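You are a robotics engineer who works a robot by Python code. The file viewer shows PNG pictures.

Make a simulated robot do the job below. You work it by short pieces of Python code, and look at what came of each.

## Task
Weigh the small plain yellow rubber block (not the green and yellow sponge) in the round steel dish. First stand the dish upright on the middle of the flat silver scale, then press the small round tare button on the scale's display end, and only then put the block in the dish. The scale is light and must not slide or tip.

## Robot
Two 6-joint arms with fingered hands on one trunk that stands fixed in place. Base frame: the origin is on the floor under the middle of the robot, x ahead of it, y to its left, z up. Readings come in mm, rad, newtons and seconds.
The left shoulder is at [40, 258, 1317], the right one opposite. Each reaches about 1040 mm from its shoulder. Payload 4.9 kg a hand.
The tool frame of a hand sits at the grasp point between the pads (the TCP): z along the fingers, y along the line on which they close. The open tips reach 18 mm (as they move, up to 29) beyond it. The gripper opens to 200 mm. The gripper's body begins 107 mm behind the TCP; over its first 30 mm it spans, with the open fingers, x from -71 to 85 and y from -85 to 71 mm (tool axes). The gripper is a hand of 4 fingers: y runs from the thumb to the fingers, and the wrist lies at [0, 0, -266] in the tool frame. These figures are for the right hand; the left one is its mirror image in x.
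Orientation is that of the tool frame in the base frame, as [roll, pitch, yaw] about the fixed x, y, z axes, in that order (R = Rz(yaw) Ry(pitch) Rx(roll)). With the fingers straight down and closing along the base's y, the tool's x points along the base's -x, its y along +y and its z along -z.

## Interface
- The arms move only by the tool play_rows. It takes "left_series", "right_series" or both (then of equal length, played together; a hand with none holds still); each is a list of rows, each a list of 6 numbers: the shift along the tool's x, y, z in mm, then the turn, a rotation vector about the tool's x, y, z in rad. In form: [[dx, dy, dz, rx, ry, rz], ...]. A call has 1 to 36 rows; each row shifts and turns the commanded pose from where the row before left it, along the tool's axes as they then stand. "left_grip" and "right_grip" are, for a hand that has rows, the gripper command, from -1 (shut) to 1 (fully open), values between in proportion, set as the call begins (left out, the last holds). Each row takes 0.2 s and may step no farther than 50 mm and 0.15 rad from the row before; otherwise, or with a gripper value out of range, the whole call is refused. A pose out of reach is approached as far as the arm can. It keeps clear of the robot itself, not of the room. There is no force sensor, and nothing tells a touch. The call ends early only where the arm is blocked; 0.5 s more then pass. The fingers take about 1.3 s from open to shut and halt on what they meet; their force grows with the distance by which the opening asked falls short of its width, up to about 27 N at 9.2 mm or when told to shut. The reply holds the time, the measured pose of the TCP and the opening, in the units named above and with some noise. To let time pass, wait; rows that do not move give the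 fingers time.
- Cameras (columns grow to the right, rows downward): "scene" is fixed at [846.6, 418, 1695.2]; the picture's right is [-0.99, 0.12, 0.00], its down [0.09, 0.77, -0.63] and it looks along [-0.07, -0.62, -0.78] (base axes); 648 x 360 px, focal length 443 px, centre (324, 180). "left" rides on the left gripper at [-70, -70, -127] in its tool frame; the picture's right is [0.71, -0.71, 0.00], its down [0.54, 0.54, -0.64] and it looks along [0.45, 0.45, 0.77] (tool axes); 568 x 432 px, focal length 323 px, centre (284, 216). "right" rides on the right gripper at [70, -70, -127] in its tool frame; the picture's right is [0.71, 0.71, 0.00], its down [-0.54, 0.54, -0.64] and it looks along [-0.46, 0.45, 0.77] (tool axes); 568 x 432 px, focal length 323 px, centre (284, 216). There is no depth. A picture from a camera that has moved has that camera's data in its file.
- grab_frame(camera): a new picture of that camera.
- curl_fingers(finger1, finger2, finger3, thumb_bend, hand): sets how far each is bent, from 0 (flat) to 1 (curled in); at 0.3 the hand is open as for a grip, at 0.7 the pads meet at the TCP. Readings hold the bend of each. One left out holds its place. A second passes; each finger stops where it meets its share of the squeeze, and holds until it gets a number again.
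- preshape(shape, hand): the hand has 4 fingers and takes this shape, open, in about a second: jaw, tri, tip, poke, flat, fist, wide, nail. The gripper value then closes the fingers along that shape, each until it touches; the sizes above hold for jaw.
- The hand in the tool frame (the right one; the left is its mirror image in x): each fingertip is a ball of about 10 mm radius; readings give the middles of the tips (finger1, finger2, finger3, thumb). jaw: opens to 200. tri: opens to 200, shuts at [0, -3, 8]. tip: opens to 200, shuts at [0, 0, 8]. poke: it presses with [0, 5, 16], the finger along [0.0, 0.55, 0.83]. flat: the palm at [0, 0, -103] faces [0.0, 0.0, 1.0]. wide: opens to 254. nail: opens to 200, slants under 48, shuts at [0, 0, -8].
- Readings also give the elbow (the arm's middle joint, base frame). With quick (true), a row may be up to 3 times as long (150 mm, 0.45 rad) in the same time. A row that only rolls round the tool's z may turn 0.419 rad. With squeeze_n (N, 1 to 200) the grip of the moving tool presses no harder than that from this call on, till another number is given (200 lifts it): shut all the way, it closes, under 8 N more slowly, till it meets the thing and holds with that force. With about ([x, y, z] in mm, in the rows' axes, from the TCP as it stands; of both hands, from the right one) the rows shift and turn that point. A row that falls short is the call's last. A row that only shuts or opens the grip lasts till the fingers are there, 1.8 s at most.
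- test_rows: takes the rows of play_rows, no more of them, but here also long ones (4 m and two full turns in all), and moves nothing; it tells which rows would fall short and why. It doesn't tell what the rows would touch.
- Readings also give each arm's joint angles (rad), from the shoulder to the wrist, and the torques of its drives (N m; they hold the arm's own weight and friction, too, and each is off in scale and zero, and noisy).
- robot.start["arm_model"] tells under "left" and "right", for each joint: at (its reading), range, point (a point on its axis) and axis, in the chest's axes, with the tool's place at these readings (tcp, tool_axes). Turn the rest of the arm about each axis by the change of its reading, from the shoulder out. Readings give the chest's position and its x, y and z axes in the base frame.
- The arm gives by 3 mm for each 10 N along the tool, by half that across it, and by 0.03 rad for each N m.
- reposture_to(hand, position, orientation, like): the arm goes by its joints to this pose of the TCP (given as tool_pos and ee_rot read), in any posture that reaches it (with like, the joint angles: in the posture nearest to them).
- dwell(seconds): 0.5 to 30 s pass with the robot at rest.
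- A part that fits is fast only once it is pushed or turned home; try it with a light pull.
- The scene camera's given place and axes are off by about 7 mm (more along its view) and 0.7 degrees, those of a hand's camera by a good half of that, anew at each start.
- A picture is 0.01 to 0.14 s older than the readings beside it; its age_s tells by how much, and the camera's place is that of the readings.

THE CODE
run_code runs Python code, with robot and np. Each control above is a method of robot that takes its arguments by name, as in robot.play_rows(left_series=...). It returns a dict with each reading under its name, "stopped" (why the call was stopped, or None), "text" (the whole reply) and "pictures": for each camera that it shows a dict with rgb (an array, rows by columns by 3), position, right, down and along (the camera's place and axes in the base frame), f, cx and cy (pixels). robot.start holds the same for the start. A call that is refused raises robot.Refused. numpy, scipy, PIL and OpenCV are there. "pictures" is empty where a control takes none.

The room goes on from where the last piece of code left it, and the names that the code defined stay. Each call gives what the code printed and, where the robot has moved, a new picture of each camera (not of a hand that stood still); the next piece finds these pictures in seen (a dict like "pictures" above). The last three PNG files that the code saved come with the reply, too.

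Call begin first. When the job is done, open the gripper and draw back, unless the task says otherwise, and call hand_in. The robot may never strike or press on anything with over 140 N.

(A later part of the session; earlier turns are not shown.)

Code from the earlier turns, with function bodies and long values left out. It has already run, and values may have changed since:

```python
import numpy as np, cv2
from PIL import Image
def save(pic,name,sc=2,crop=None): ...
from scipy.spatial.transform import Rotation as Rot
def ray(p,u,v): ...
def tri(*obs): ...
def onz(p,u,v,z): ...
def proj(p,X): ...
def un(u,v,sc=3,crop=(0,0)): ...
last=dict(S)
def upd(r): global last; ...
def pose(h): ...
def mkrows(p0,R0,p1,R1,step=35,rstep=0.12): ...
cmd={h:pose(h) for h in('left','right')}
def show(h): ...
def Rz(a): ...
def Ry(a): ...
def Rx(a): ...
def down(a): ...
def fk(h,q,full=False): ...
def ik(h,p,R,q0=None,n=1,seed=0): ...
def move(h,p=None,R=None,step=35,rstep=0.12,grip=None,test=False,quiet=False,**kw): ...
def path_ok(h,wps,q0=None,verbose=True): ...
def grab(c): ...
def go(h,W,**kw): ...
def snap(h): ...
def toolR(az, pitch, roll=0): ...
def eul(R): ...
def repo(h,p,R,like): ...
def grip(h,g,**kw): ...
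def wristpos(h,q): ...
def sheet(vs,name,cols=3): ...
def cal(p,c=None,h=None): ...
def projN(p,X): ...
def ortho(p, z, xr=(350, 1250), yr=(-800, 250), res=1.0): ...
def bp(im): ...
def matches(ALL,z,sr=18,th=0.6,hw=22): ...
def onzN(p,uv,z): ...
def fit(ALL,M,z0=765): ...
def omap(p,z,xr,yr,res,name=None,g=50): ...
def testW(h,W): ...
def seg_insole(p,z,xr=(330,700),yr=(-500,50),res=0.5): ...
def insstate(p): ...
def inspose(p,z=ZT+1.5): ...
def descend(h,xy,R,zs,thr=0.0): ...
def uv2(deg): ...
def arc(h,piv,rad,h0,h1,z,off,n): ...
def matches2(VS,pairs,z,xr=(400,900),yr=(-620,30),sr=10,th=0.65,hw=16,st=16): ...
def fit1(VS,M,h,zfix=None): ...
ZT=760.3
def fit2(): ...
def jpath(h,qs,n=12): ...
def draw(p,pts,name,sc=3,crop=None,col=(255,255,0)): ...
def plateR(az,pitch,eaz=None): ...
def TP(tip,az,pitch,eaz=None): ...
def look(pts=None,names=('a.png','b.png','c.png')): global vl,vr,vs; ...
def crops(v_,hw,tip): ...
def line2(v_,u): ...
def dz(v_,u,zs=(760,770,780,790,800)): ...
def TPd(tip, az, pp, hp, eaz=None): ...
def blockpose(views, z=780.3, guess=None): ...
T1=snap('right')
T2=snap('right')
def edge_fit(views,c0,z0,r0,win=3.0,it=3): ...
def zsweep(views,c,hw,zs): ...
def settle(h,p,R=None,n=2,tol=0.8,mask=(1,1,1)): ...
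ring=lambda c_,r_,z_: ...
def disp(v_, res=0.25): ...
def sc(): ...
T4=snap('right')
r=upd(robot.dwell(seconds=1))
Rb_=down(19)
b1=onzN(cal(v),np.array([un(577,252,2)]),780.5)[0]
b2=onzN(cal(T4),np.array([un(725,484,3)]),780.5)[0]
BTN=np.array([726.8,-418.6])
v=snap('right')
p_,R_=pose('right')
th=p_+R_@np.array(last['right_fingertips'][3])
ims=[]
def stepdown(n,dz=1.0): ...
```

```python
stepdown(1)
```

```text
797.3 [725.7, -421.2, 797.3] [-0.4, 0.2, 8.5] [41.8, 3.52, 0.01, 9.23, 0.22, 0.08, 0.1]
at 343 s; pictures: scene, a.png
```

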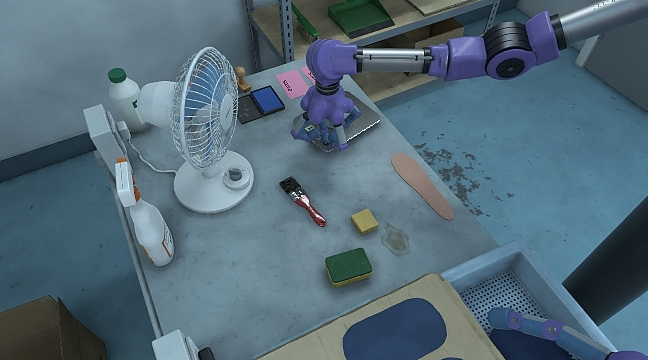

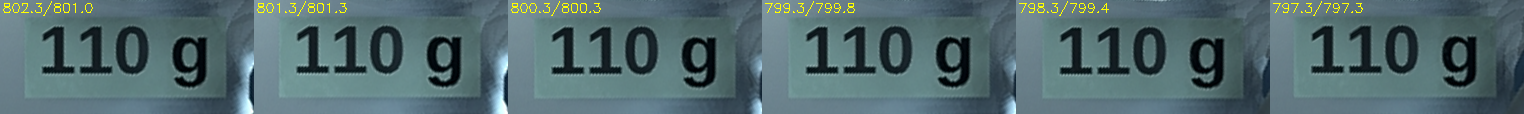

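```python
stepdown(1)
upd(robot.dwell(seconds=0.5));v_=snap('right');ims.append(disp(v_,0.3));print(last['right_tool_pos'],last['right_joint torques'])
move('right',cmd['right'][0]+[0,0,14],step=5)
upd(robot.dwell(seconds=1.5));v_=snap('right');ims.append(disp(v_,0.3))
Image.fromarray(np.hstack(ims[-5:])).save('a.png')
```

```text
796.3 [725.6, -421.1, 797.5] [-0.2, 0.9, 8.2] [39.53, 4.03, 0.01, 7.98, 0.31, -0.11, 0.08]
[725.6, -421.0, 797.5] [39.19, 4.19, -0.28, 7.89, 0.16, -0.12, 0.2]
right t 345.3 pos [726.3, -420.6, 809.0] rot [-3.138, 0.004, -2.808] gap 0.1 q [0.84, 0.236, 0.0, 0.74, 0.782, -1.934, -1.45] elbow [332.3, -345.8, 1100.6] stopped None
at 347 s; pictures: scene, right, a.png
```

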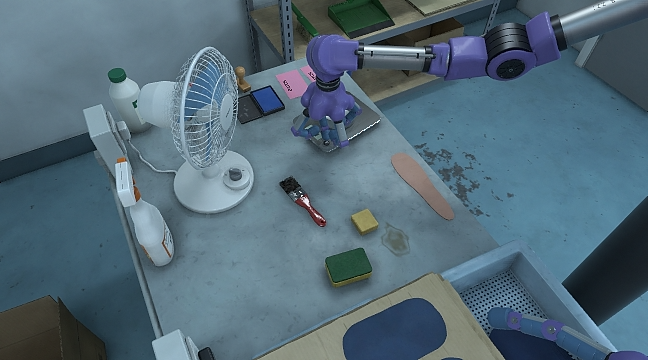

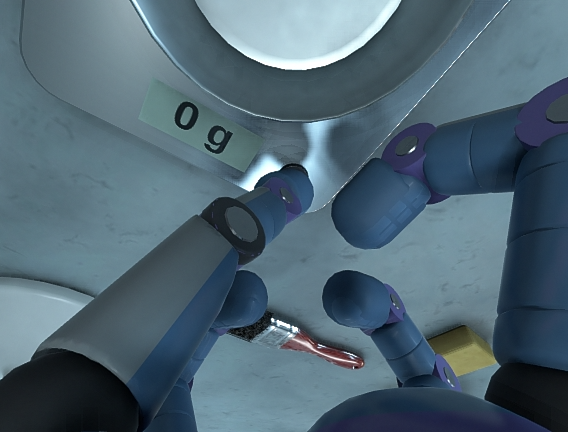

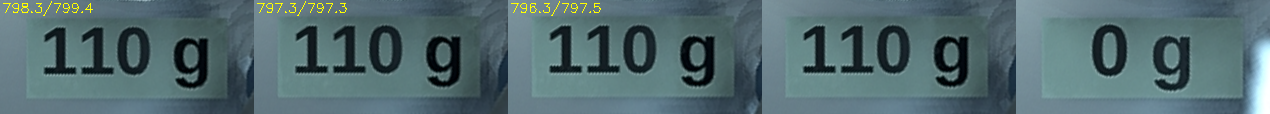

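```python
move('right',cmd['right'][0]+[0,0,60],step=12,quiet=True)
go('right',[([680,-300,890],Ry(-5)@down(-30))],rstep=0.12)
upd(robot.preshape(shape='tip',hand='right'))
r=upd(robot.play_rows(right_series=[[0,0,-1,0,0,0],[0,0,1,0,0,0]],right_grip=-0.2,squeeze_n=10));upd(robot.dwell(seconds=1))
print(last['right_fingertips'],last['right_bend'])
for b in (0.85,1.0):
    r=upd(robot.curl_fingers(finger1=b,finger3=b,hand='right'));r=upd(robot.dwell(seconds=1.5));print(b,r['right_fingertips'],r['right_bend'],r['right_finger_gap'])
v=snap('right');save(v,'a.png',2);draw(sc(),[],'b.png',7,(290,70,430,200));
```

```text
right t 350.2 pos [683.7, -300.0, 890.2] rot [3.097, 0.08, 2.615] gap 0.1 q [0.607, 0.086, 0.0, 1.36, 0.986, -2.398, -0.159] elbow [280.4, -290.9, 1027.4] stopped None
[[145.9, 1.0, -13.0], [0.8, 51.3, 8.3], [-145.3, 0.2, -13.4], [-0.1, -59.5, 9.1]] [0.0, 0.53, 0.0, 0.51]
0.85 [[95.7, 0.6, 12.8], [-0.3, 42.4, 6.1], [-98.1, -0.3, 14.1], [0.1, -51.8, 7.3]] [0.35, 0.57, 0.34, 0.52] 94.8
1.0 [[44.4, -0.4, 13.9], [-0.3, 42.4, 6.1], [-46.1, -0.3, 16.4], [0.1, -51.8, 7.3]] [0.55, 0.57, 0.54, 0.52] 53.8
at 359 s; pictures: scene, right, a.png, b.png
```

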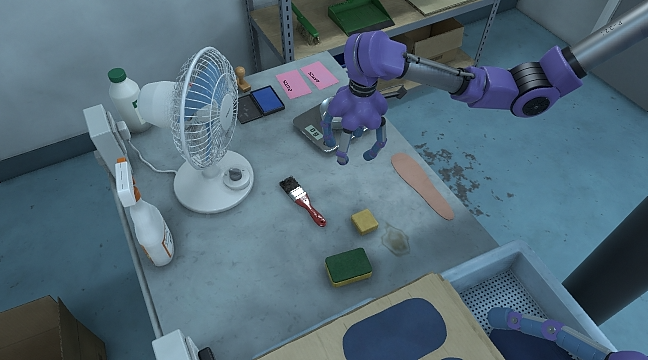

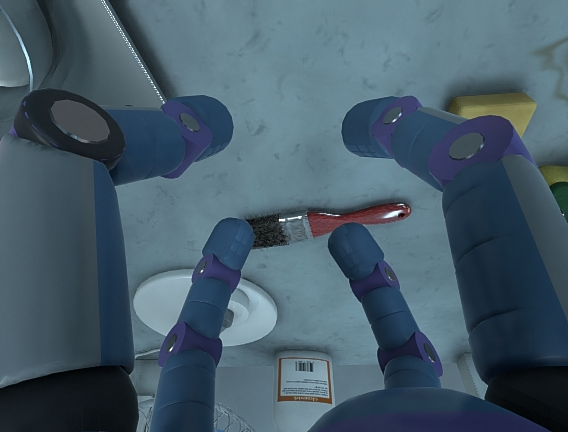

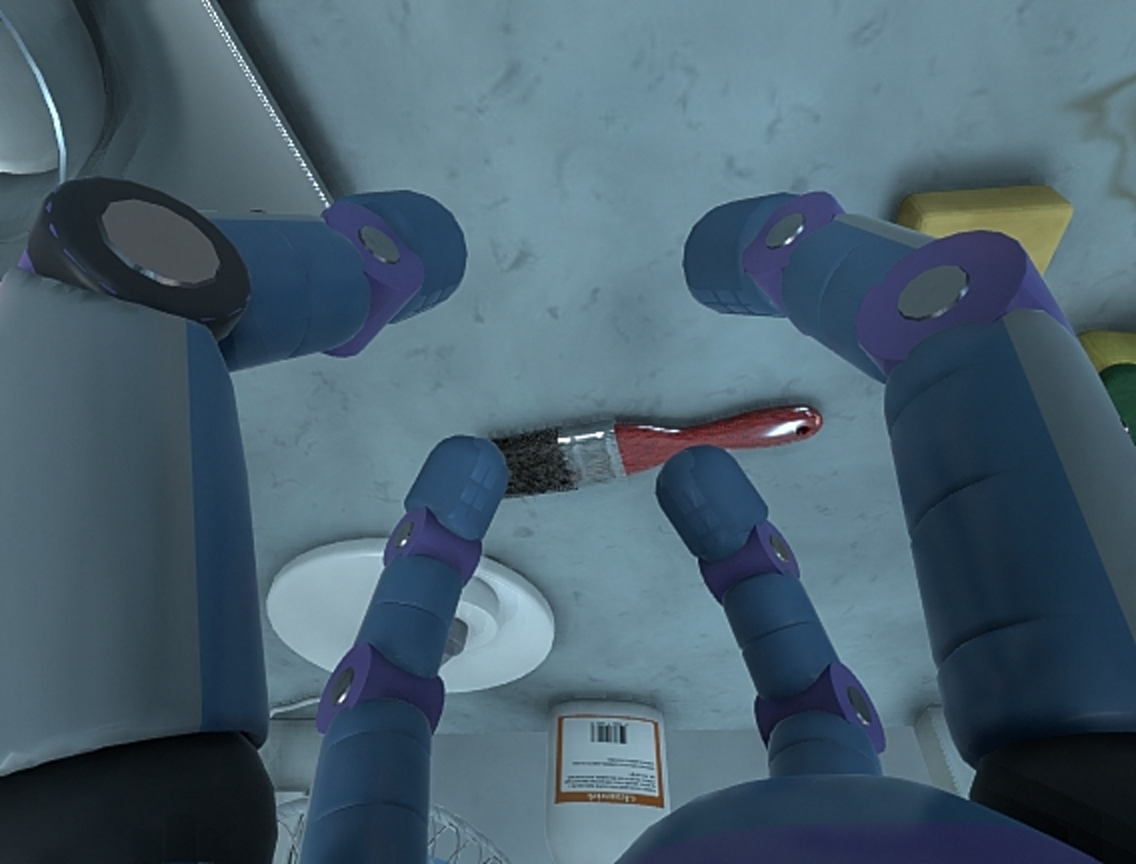

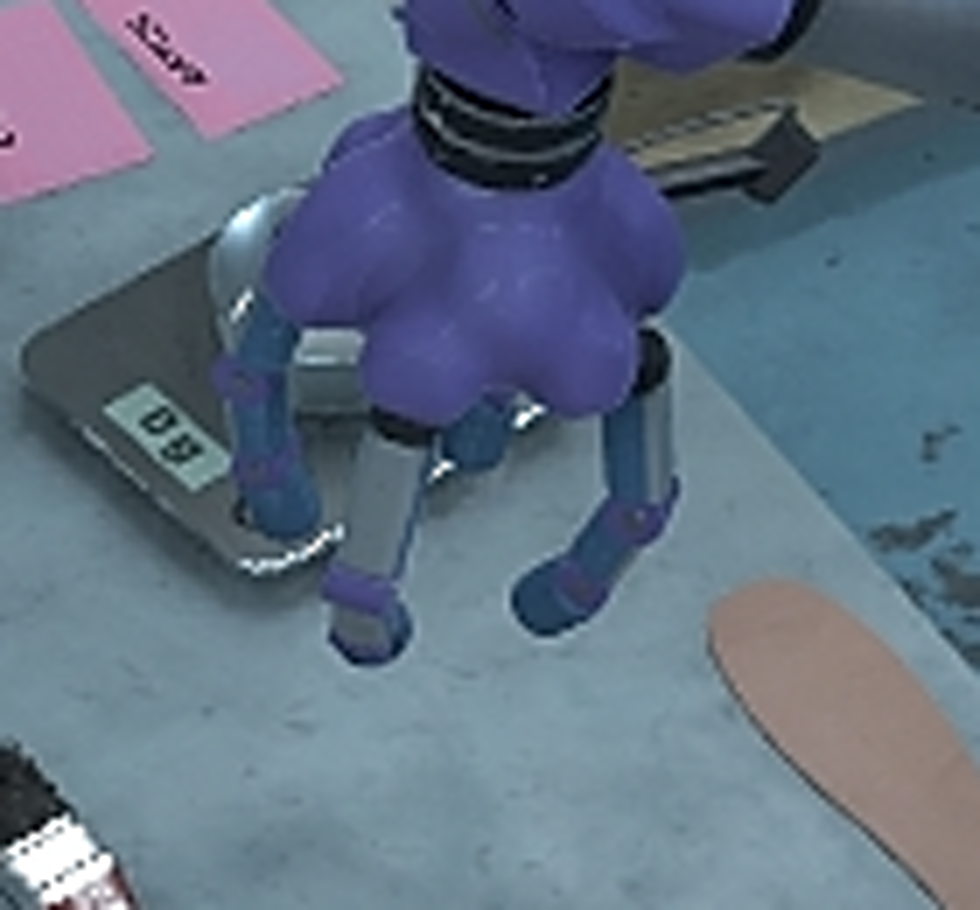

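```python
for i in range(4):
    r=upd(robot.dwell(seconds=2.5));print(r['right_fingertips'],r['right_bend'],r['right_finger_gap'])
v=snap('right');save(v,'a.png',2);draw(sc(),[],'b.png',7,(290,70,430,200));
```

```text
[[7.5, -0.5, -3.3], [-0.3, 42.4, 6.1], [-8.2, -0.2, -0.2], [0.1, -51.8, 7.3]] [0.74, 0.57, 0.73, 0.52] 38.5
[[7.5, -0.5, -3.3], [-0.3, 42.4, 6.1], [-8.2, -0.2, -0.2], [0.1, -51.8, 7.3]] [0.74, 0.57, 0.73, 0.52] 38.5
[[7.5, -0.5, -3.3], [-0.3, 42.4, 6.1], [-8.2, -0.2, -0.2], [0.1, -51.8, 7.3]] [0.74, 0.57, 0.73, 0.52] 38.5
[[7.5, -0.5, -3.3], [-0.3, 42.4, 6.1], [-8.2, -0.2, -0.2], [0.1, -51.8, 7.3]] [0.74, 0.57, 0.73, 0.52] 38.5
at 369 s; pictures: scene, right, a.png, b.png
```

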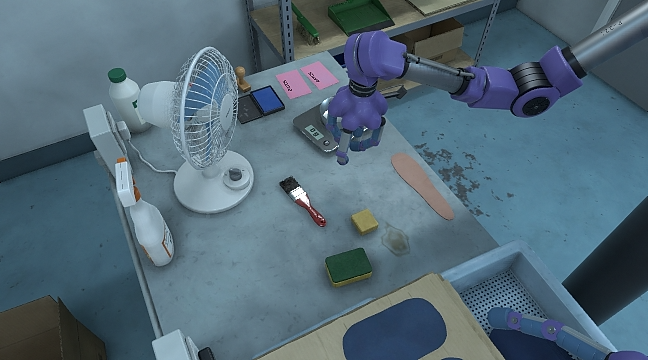

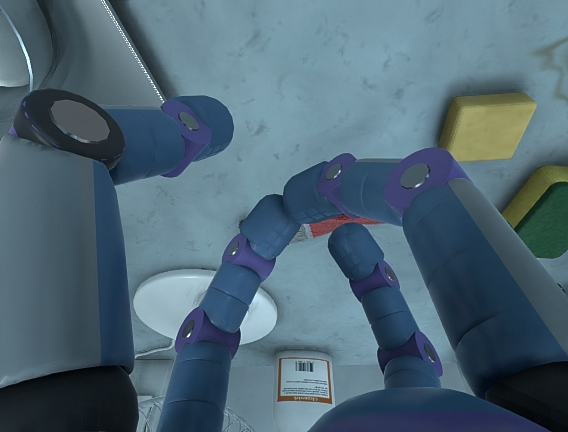

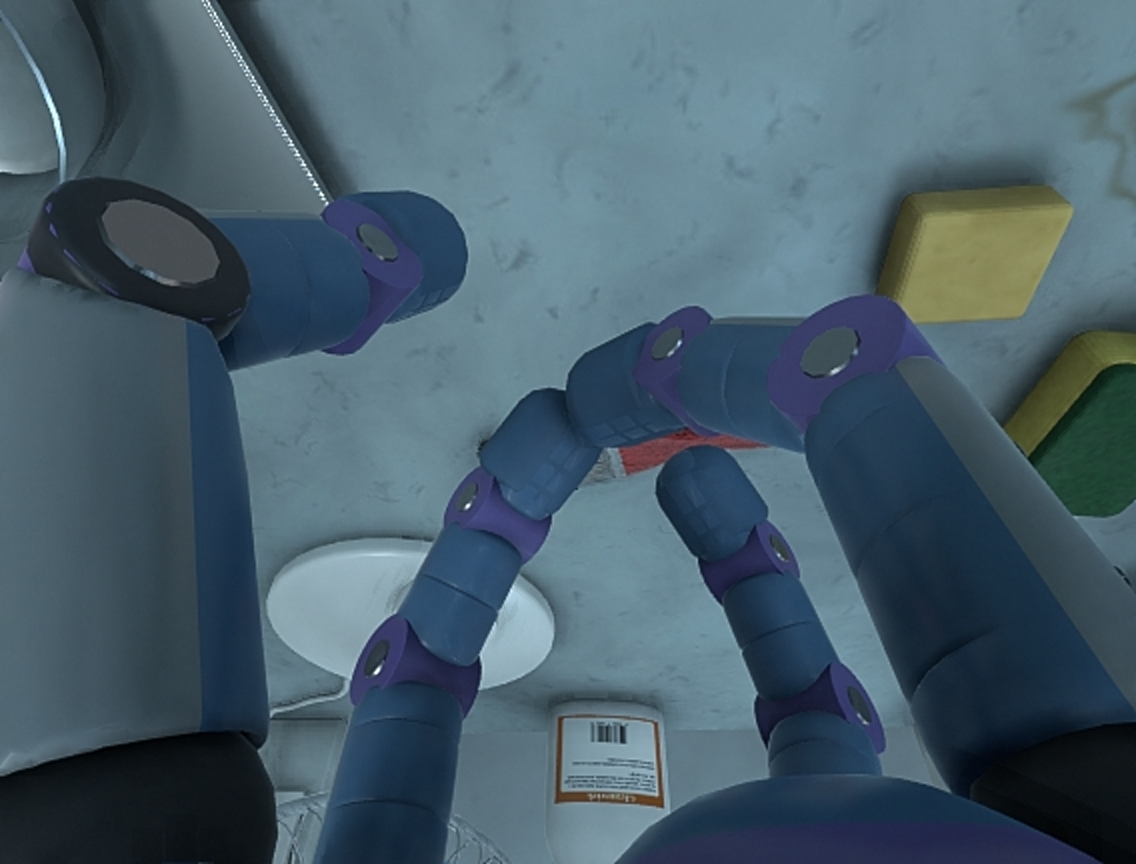

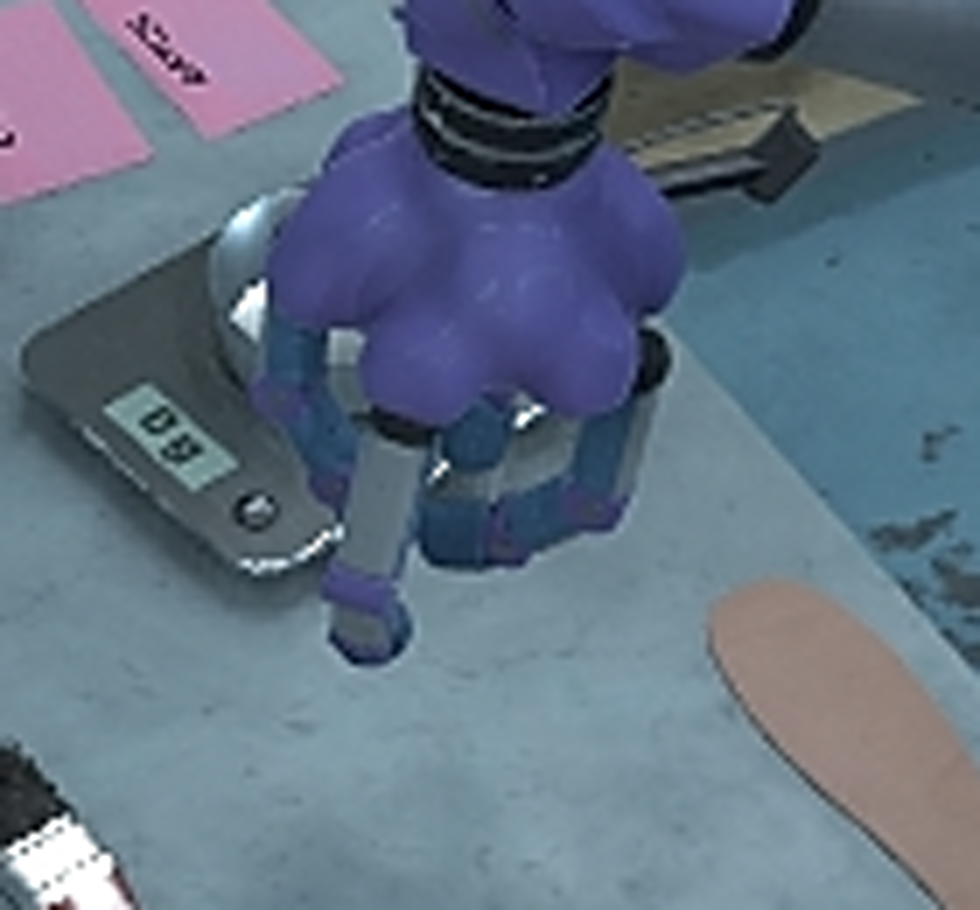

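```python
r=upd(robot.play_rows(right_series=[[0,0,-1,0,0,0],[0,0,1,0,0,0]],right_grip=0.5,squeeze_n=200));upd(robot.dwell(seconds=1.5))
upd(robot.preshape(shape='poke',hand='right'));upd(robot.dwell(seconds=1.5));print(last['right_fingertips'],last['right_bend'])
r=upd(robot.curl_fingers(finger2=0.5,thumb_bend=0.5,hand='right'))
for i in range(2):
    r=upd(robot.dwell(seconds=2));print(r['right_fingertips'],r['right_bend'],r['right_finger_gap'])
v=snap('right');save(v,'a.png',2);draw(sc(),[],'b.png',7,(290,70,430,200));
```

```text
[[34.7, 0.1, -39.5], [-0.1, 34.6, -38.8], [-33.5, 0.4, -39.5], [0.0, 0.2, 8.1]] [0.75, 0.75, 0.75, 0.82]
[[34.7, 0.1, -39.5], [0.1, 46.4, -0.9], [-33.5, 0.4, -39.5], [0.5, -57.6, 7.7]] [0.75, 0.58, 0.75, 0.5] 65.3
[[34.7, 0.1, -39.5], [-0.2, 59.7, 8.3], [-33.5, 0.4, -39.5], [-0.3, -59.7, 7.9]] [0.75, 0.5, 0.75, 0.5] 68.2
at 379 s; pictures: scene, right, a.png, b.png
```

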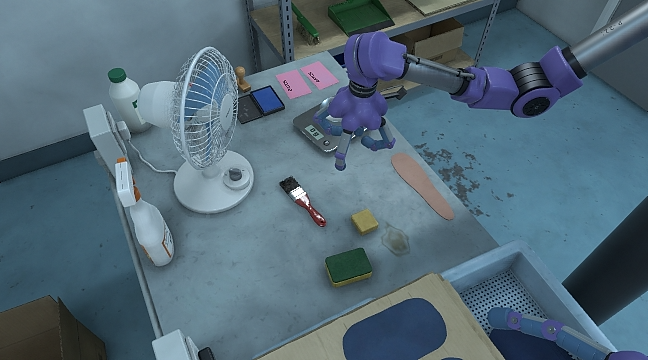

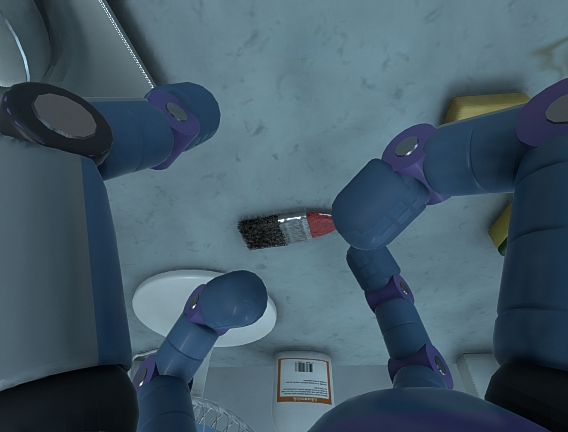

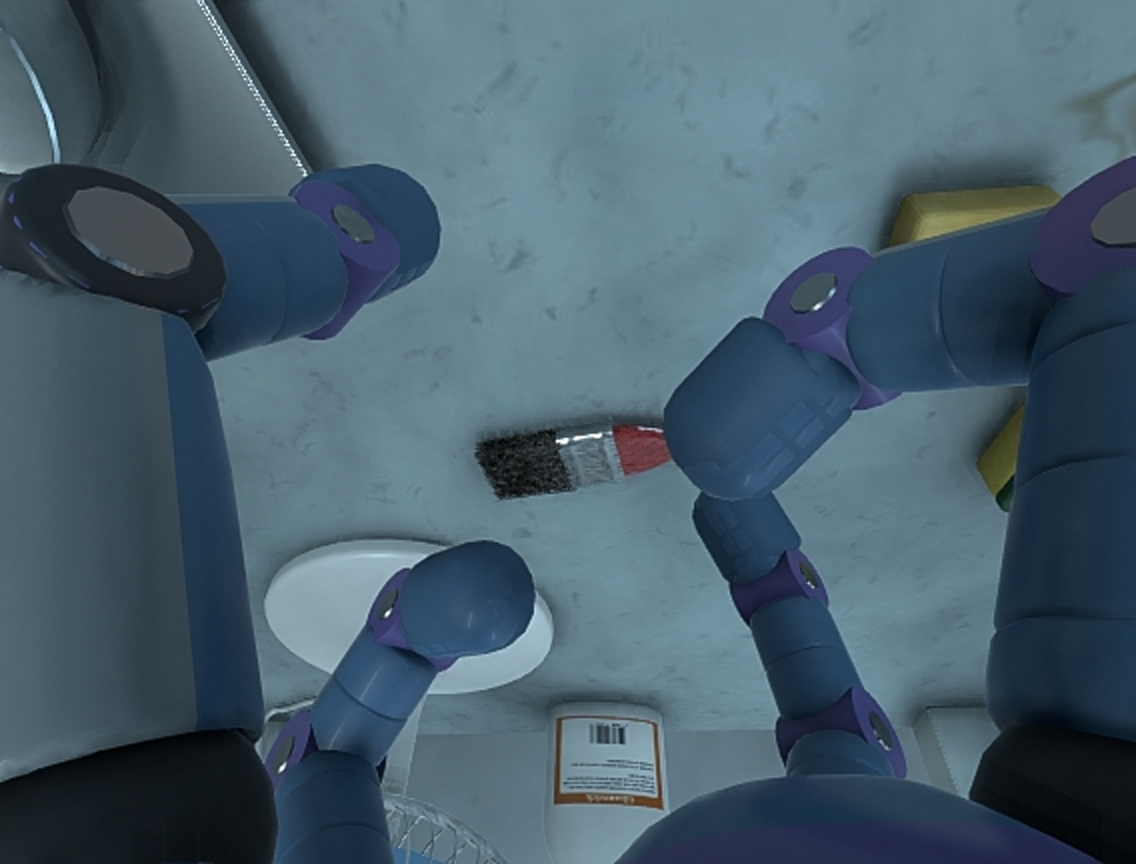

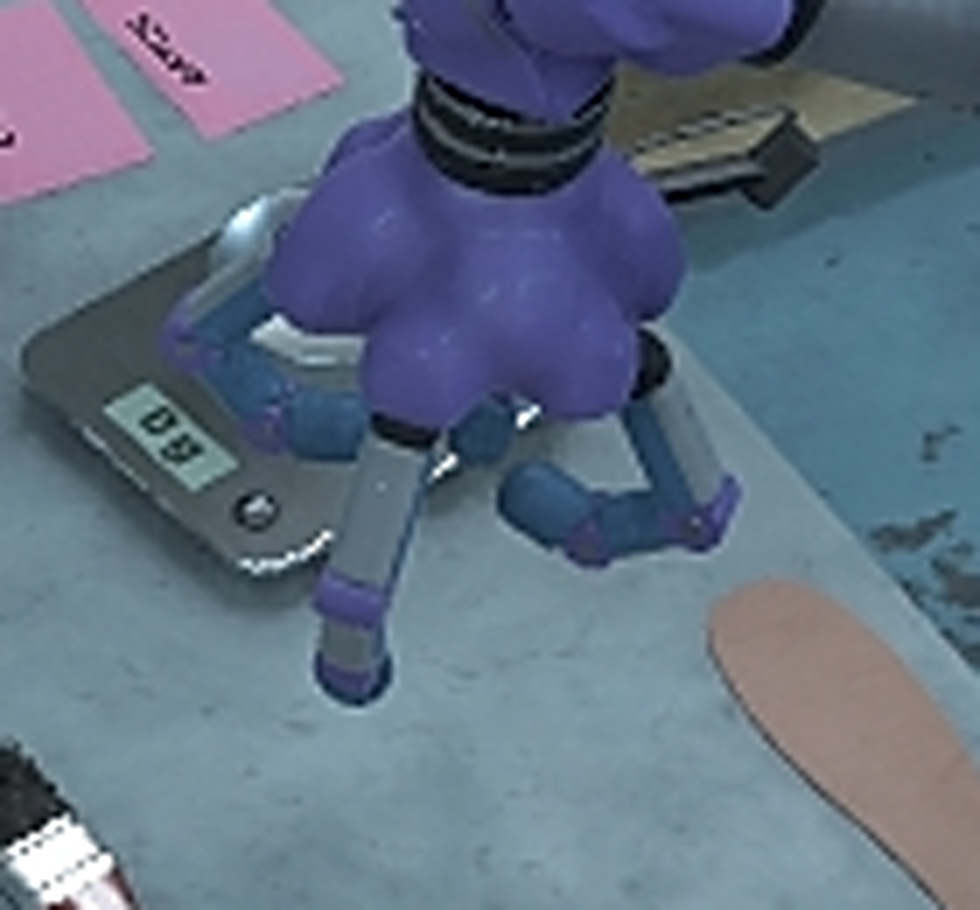

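```python
def toolpt(v_,u,axis,val):
    p_,R_=pose('right');o,d=ray(cal(v_),*u);o=R_.T@(o-p_);d=R_.T@d;return (o+d*(val-o[axis])/d[axis]).round(1)
print('f1 distal pin',toolpt(v,un(813,290,2),1,-10),'f1 mid pin',toolpt(v,un(1135,215,2),1,-11))
print('f3 distal pin',toolpt(v,un(388,605,2),1,-10),'f3 mid pin',toolpt(v,un(288,752,2),1,-11))
r=upd(robot.curl_fingers(finger2=0.61,thumb_bend=0.61,hand='right'));r=upd(robot.dwell(seconds=2));print(r['right_fingertips'],r['right_bend'])
v=snap('right');save(v,'a.png',3)
```

```text
f1 distal pin [ 60.6 -10.  -30.3] f1 mid pin [ 91.9 -11.  -57.2]
f3 distal pin [-59.3 -10.  -30.9] f3 mid pin [-88.9 -11.  -57.5]
[[34.7, 0.1, -39.5], [-0.1, 33.4, 7.5], [-33.5, 0.4, -39.5], [0.6, -28.4, 5.4]] [0.75, 0.61, 0.75, 0.61]
at 383 s; pictures: scene, right, a.png
```

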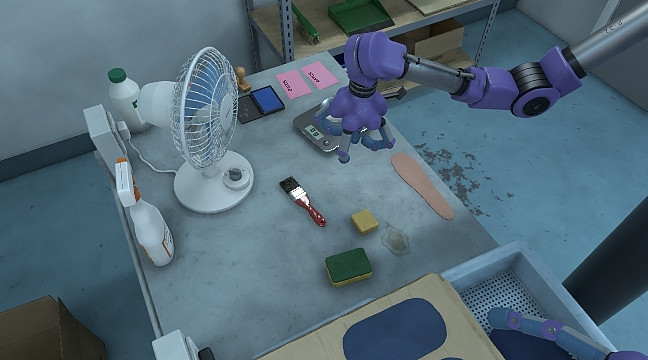

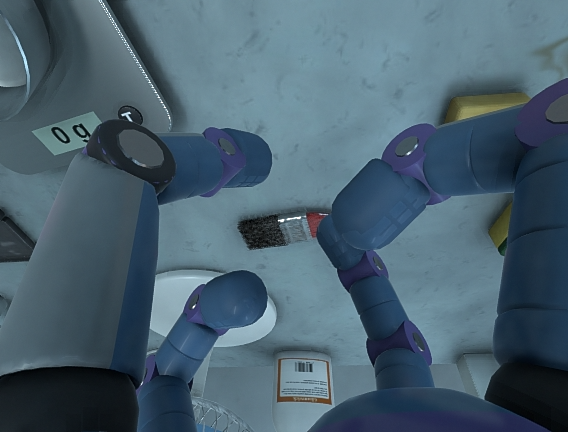

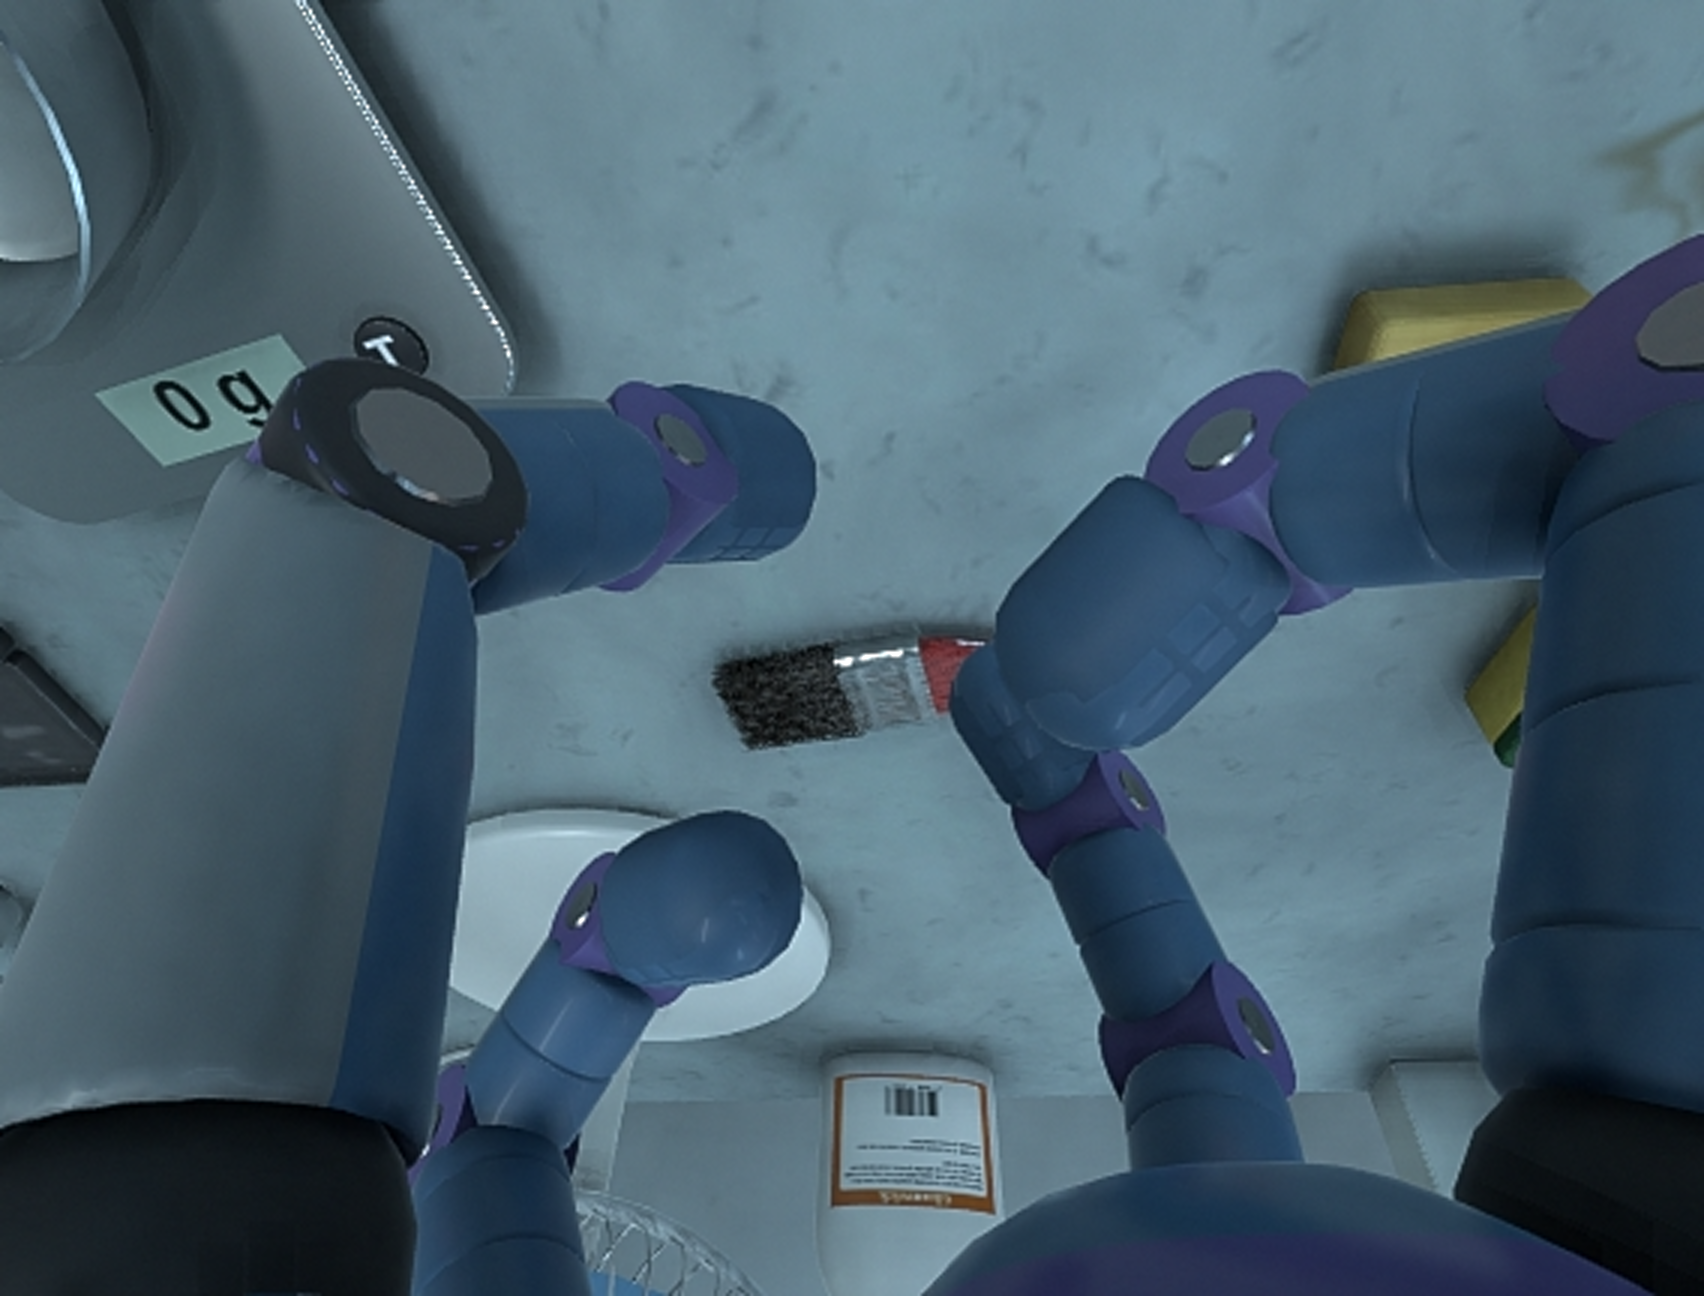

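```python
print('thumb distal pin',toolpt(v,un(680,437),0,10),'f2 distal pin',toolpt(v,un(1132,783),0,10))
r=upd(robot.curl_fingers(finger2=0.54,thumb_bend=0.54,hand='right'));r=upd(robot.dwell(seconds=1.5));print(r['right_fingertips'])
def tiltR(hdg,t): return Rot.from_rotvec(np.r_[uv2(hdg),0]*np.radians(t)).as_matrix()@down(hdg-90)
bc=np.array([666.5,-148.8]);bh=20
e_=uv2(bh+90);Rk=tiltR(bh,27);pin=np.r_[bc-13*e_,ZT+12.5];Pk=pin-7*Rk[:,2]
W=[(Pk+[0,0,75],Rk),(Pk+[0,0,35],Rk)]
testW('right',W+[(Pk,Rk)])
go('right',W,step=15,rstep=0.1);upd(robot.dwell(seconds=0.5))
v=snap('right')
def bcorn(c_,h_,z): return [np.r_[c_+i*23.75*uv2(h_)+j*26.3*uv2(h_+90),z] for i in(-1,1) for j in(-1,1)]
draw(v,bcorn(bc,bh,780.3),'a.png',3);bx=blockpose([T2,T1],guess=[*bc,bh])
```

```text
thumb distal pin [ 10.  -47.2 -11.8] f2 distal pin [10.  54.9 -6.7]
[[34.7, 0.1, -39.5], [0.1, 50.4, 8.2], [-33.5, 0.4, -39.5], [0.1, -49.6, 7.1]]
every row is in reach
right t 388.8 pos [675.0, -164.5, 813.1] rot [-3.138, -0.468, 1.923] gap 61.4 q [0.749, 0.028, 0.0, 0.864, 1.251, -2.222, 0.475] elbow [316.8, -266.6, 1064.3] stopped None
block [ 667.  -149.    19.7] 0.0249
at 389 s; pictures: scene, right, a.png
```

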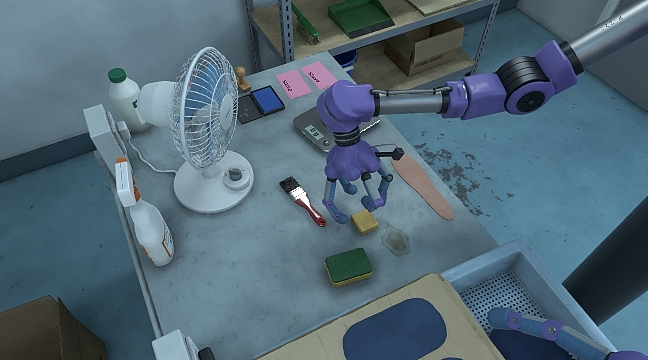

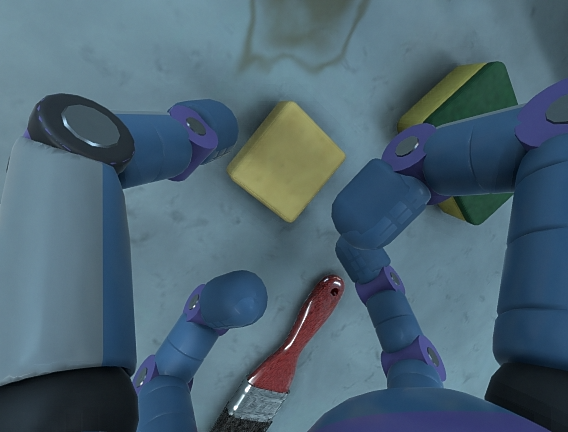

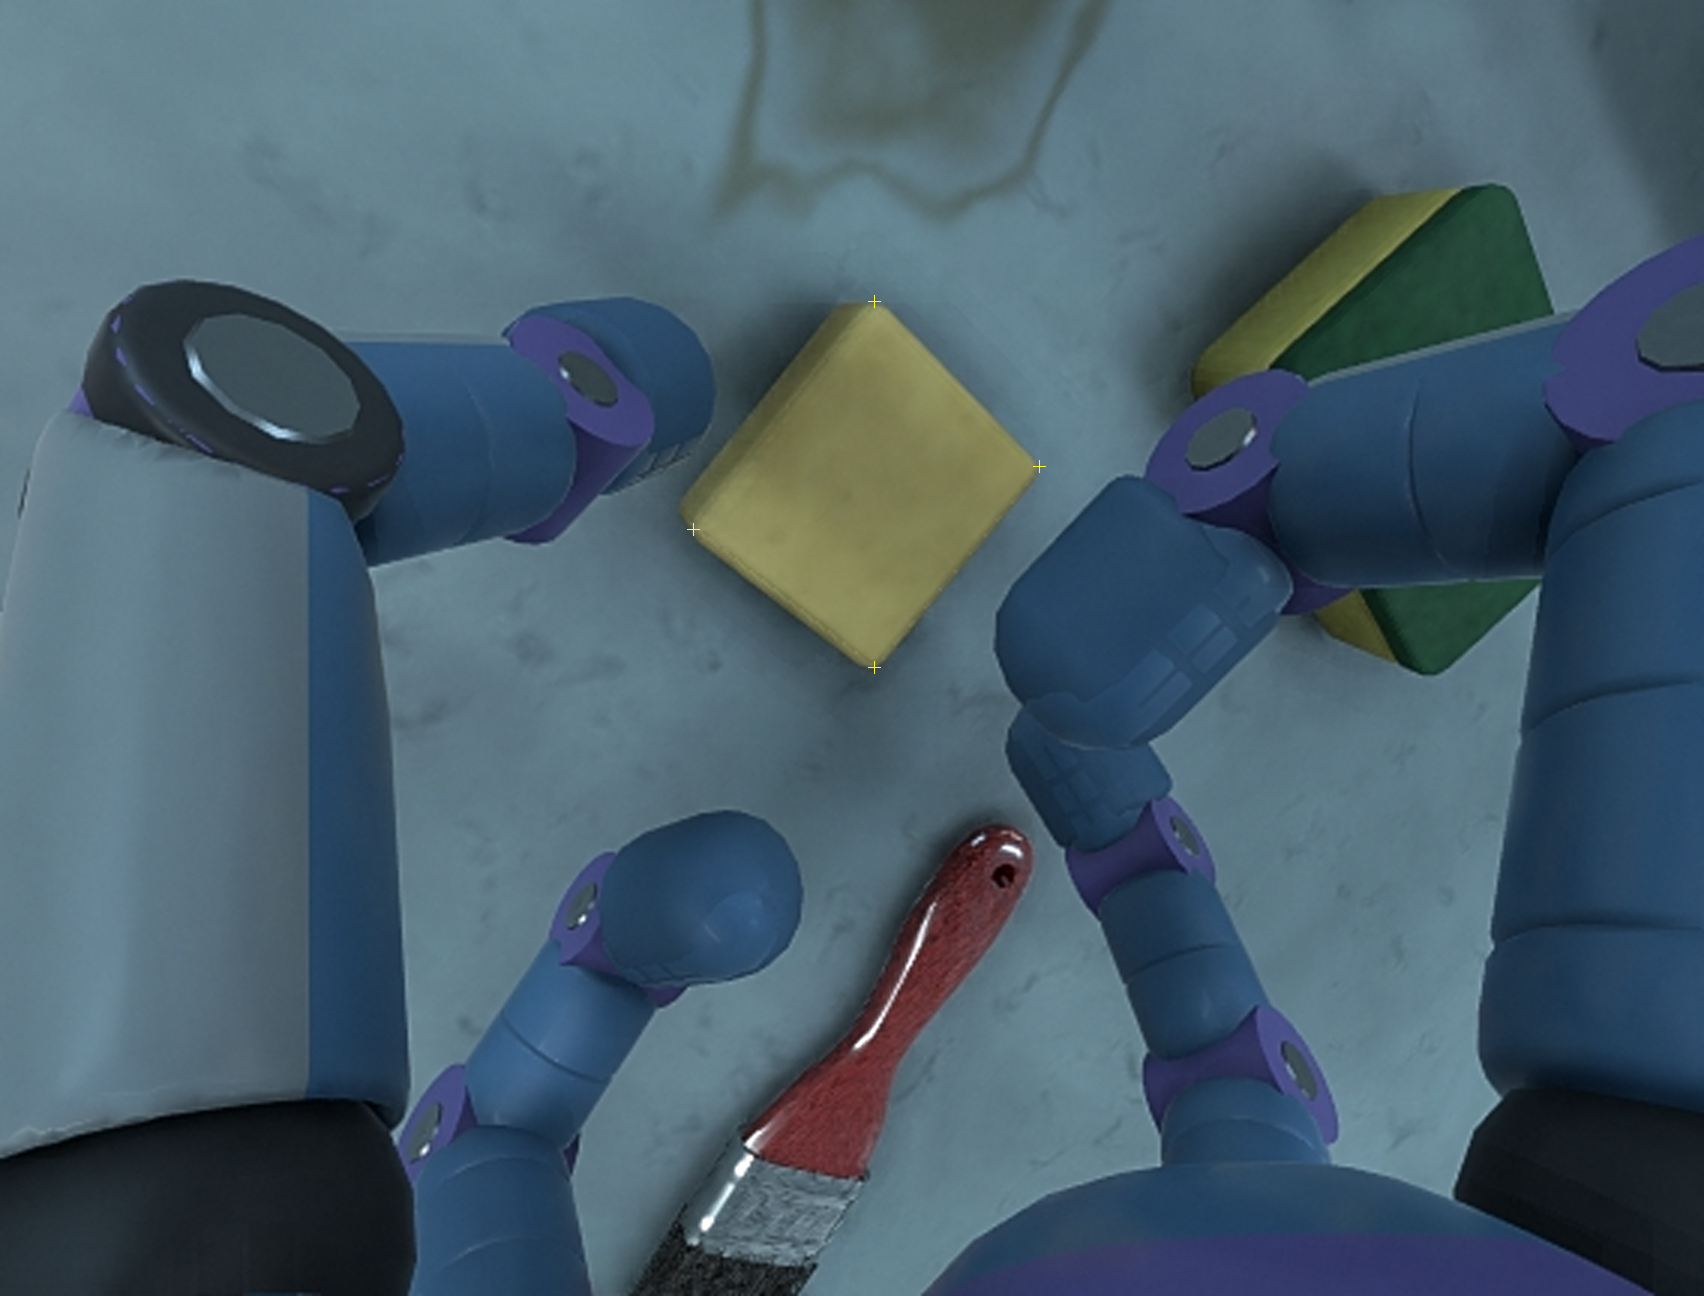

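```python
bc=np.array([666.8,-148.9]);pin=np.r_[bc-14.5*e_,ZT+13];Pk=pin-7*Rk[:,2]
move('right',Pk+[0,0,8],Rk,step=8,quiet=True);settle('right',Pk+[0,0,8])
r=move('right',cmd['right'][0]+[0,0,-7.5],Rk,step=3,squeeze_n=12);settle('right',Pk,n=1,tol=1.2)
v0=snap('right')
r=upd(robot.curl_fingers(finger2=0.7,thumb_bend=0.7,hand='right'))
for i in range(2):
    r=upd(robot.dwell(seconds=1.2));print(r['right_fingertips'],r['right_bend'],r['right_finger_gap'])
show('right');Pg,Rg=pose('right');vg=snap('right');draw(vg,bcorn(bc,bh,780.3),'a.png',3);
```

```text
right t 391.2 pos [673.3, -165.1, 787.3] rot [-3.14, -0.466, 1.925] gap 61.4 q [0.754, 0.026, 0.0, 0.792, 1.185, -2.122, 0.386] elbow [317.5, -267.5, 1069.3] stopped None
right t 392.0 pos [673.3, -164.1, 781.1] rot [-3.141, -0.466, 1.925] gap 61.4 q [0.752, 0.026, 0.0, 0.775, 1.169, -2.098, 0.363] elbow [317.5, -267.5, 1069.3] stopped None
right t 392.7 pos [672.4, -165.4, 780.3] rot [-3.141, -0.466, 1.926] gap 61.3 q [0.754, 0.028, 0.0, 0.773, 1.171, -2.096, 0.36] elbow [319.5, -267.5, 1066.9] stopped None
[[34.7, 0.1, -39.5], [0.3, 35.7, 12.7], [-33.5, 0.4, -39.5], [0.6, -38.6, 14.6]] [0.75, 0.58, 0.75, 0.35] 58.3
[[34.7, 0.1, -39.5], [0.3, 35.7, 12.7], [-33.5, 0.4, -39.5], [0.6, -38.6, 14.6]] [0.75, 0.58, 0.75, 0.35] 58.3
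right t 396.4 pos [673.0, -166.0, 783.7] rot [-3.126, -0.465, 1.919] gap 58.3 q [0.768, 0.028, 0.0, 0.759, 1.178, -2.115, 0.374] elbow [321.8, -264.6, 1069.5] stopped None
at 396 s; pictures: scene, right, a.png
```

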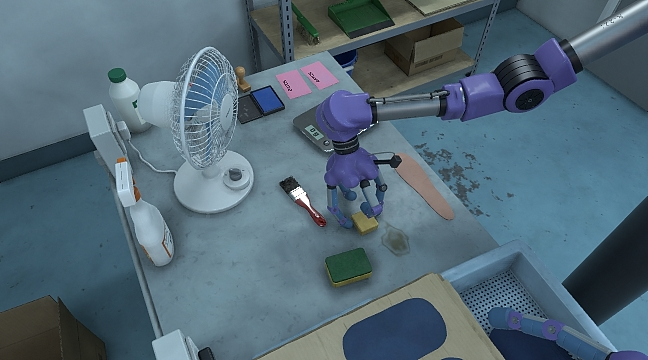

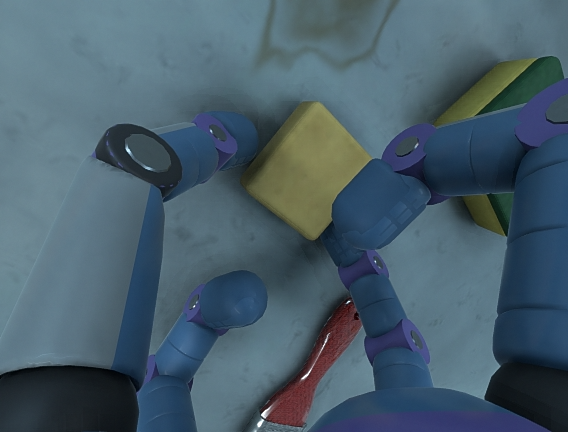

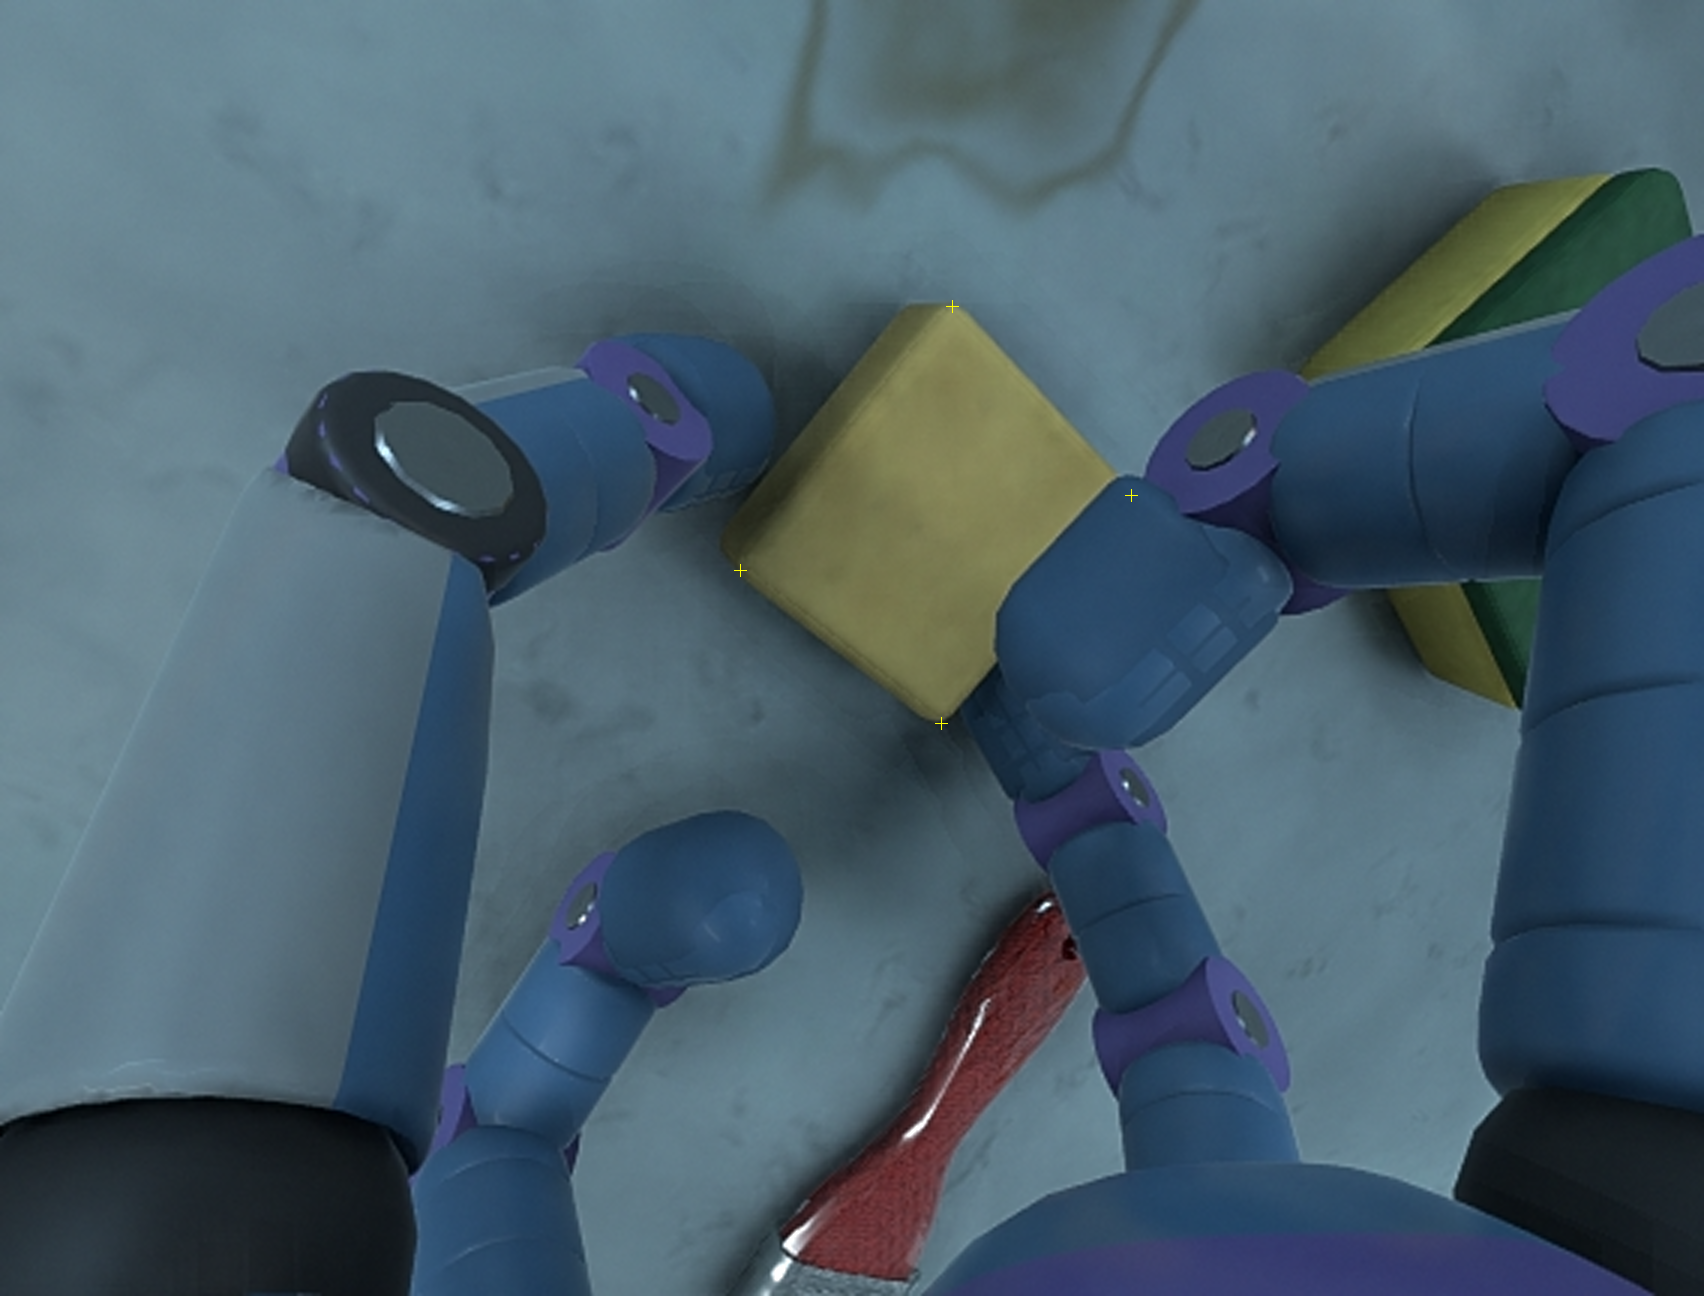

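```python
r=upd(robot.curl_fingers(finger2=0.54,thumb_bend=0.54,hand='right'));r=upd(robot.dwell(seconds=1.5));print(r['right_fingertips']);show('right')
Pk=pin-14.5*Rk[:,2]
move('right',cmd['right'][0]-7.5*Rk[:,2],Rk,step=4,quiet=True);settle('right',Pk,n=2,tol=0.9);print(Pk)
r=upd(robot.curl_fingers(finger2=0.7,thumb_bend=0.7,hand='right'))
for i in range(2):
    r=upd(robot.dwell(seconds=1.2));print(r['right_fingertips'],r['right_bend'],r['right_finger_gap'])
show('right');Pg,Rg=pose('right');vg=snap('right');draw(vg,bcorn(bc,bh,780.3),'a.png',3);
```

```text
[[34.7, 0.1, -39.5], [1.0, 44.7, 12.6], [-33.5, 0.4, -39.5], [0.1, -41.9, 11.5]]
right t 399.1 pos [674.0, -165.2, 782.4] rot [3.139, -0.468, 1.925] gap 58.4 q [0.756, 0.03, 0.0, 0.777, 1.176, -2.101, 0.363] elbow [320.6, -272.4, 1067.3] stopped None
right t 401.3 pos [673.4, -169.3, 786.8] rot [-3.139, -0.467, 1.924] gap 61.0 q [0.754, 0.033, 0.0, 0.791, 1.19, -2.126, 0.38] elbow [320.3, -269.3, 1065.7] stopped None
[ 674.011 -168.711  786.22 ]
[[34.7, 0.1, -39.5], [0.8, 48.8, 15.7], [-33.5, 0.4, -39.5], [0.3, -16.3, 8.7]] [0.75, 0.53, 0.75, 0.7] 46.1
[[34.7, 0.1, -39.5], [0.8, 48.8, 15.7], [-33.5, 0.4, -39.5], [0.3, -16.3, 8.7]] [0.75, 0.53, 0.75, 0.7] 46.1
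right t 405.0 pos [674.1, -170.5, 788.3] rot [-3.141, -0.466, 1.927] gap 46.1 q [0.752, 0.035, 0.0, 0.796, 1.194, -2.128, 0.382] elbow [320.3, -269.3, 1065.7] stopped None
at 405 s; pictures: scene, right, a.png
```

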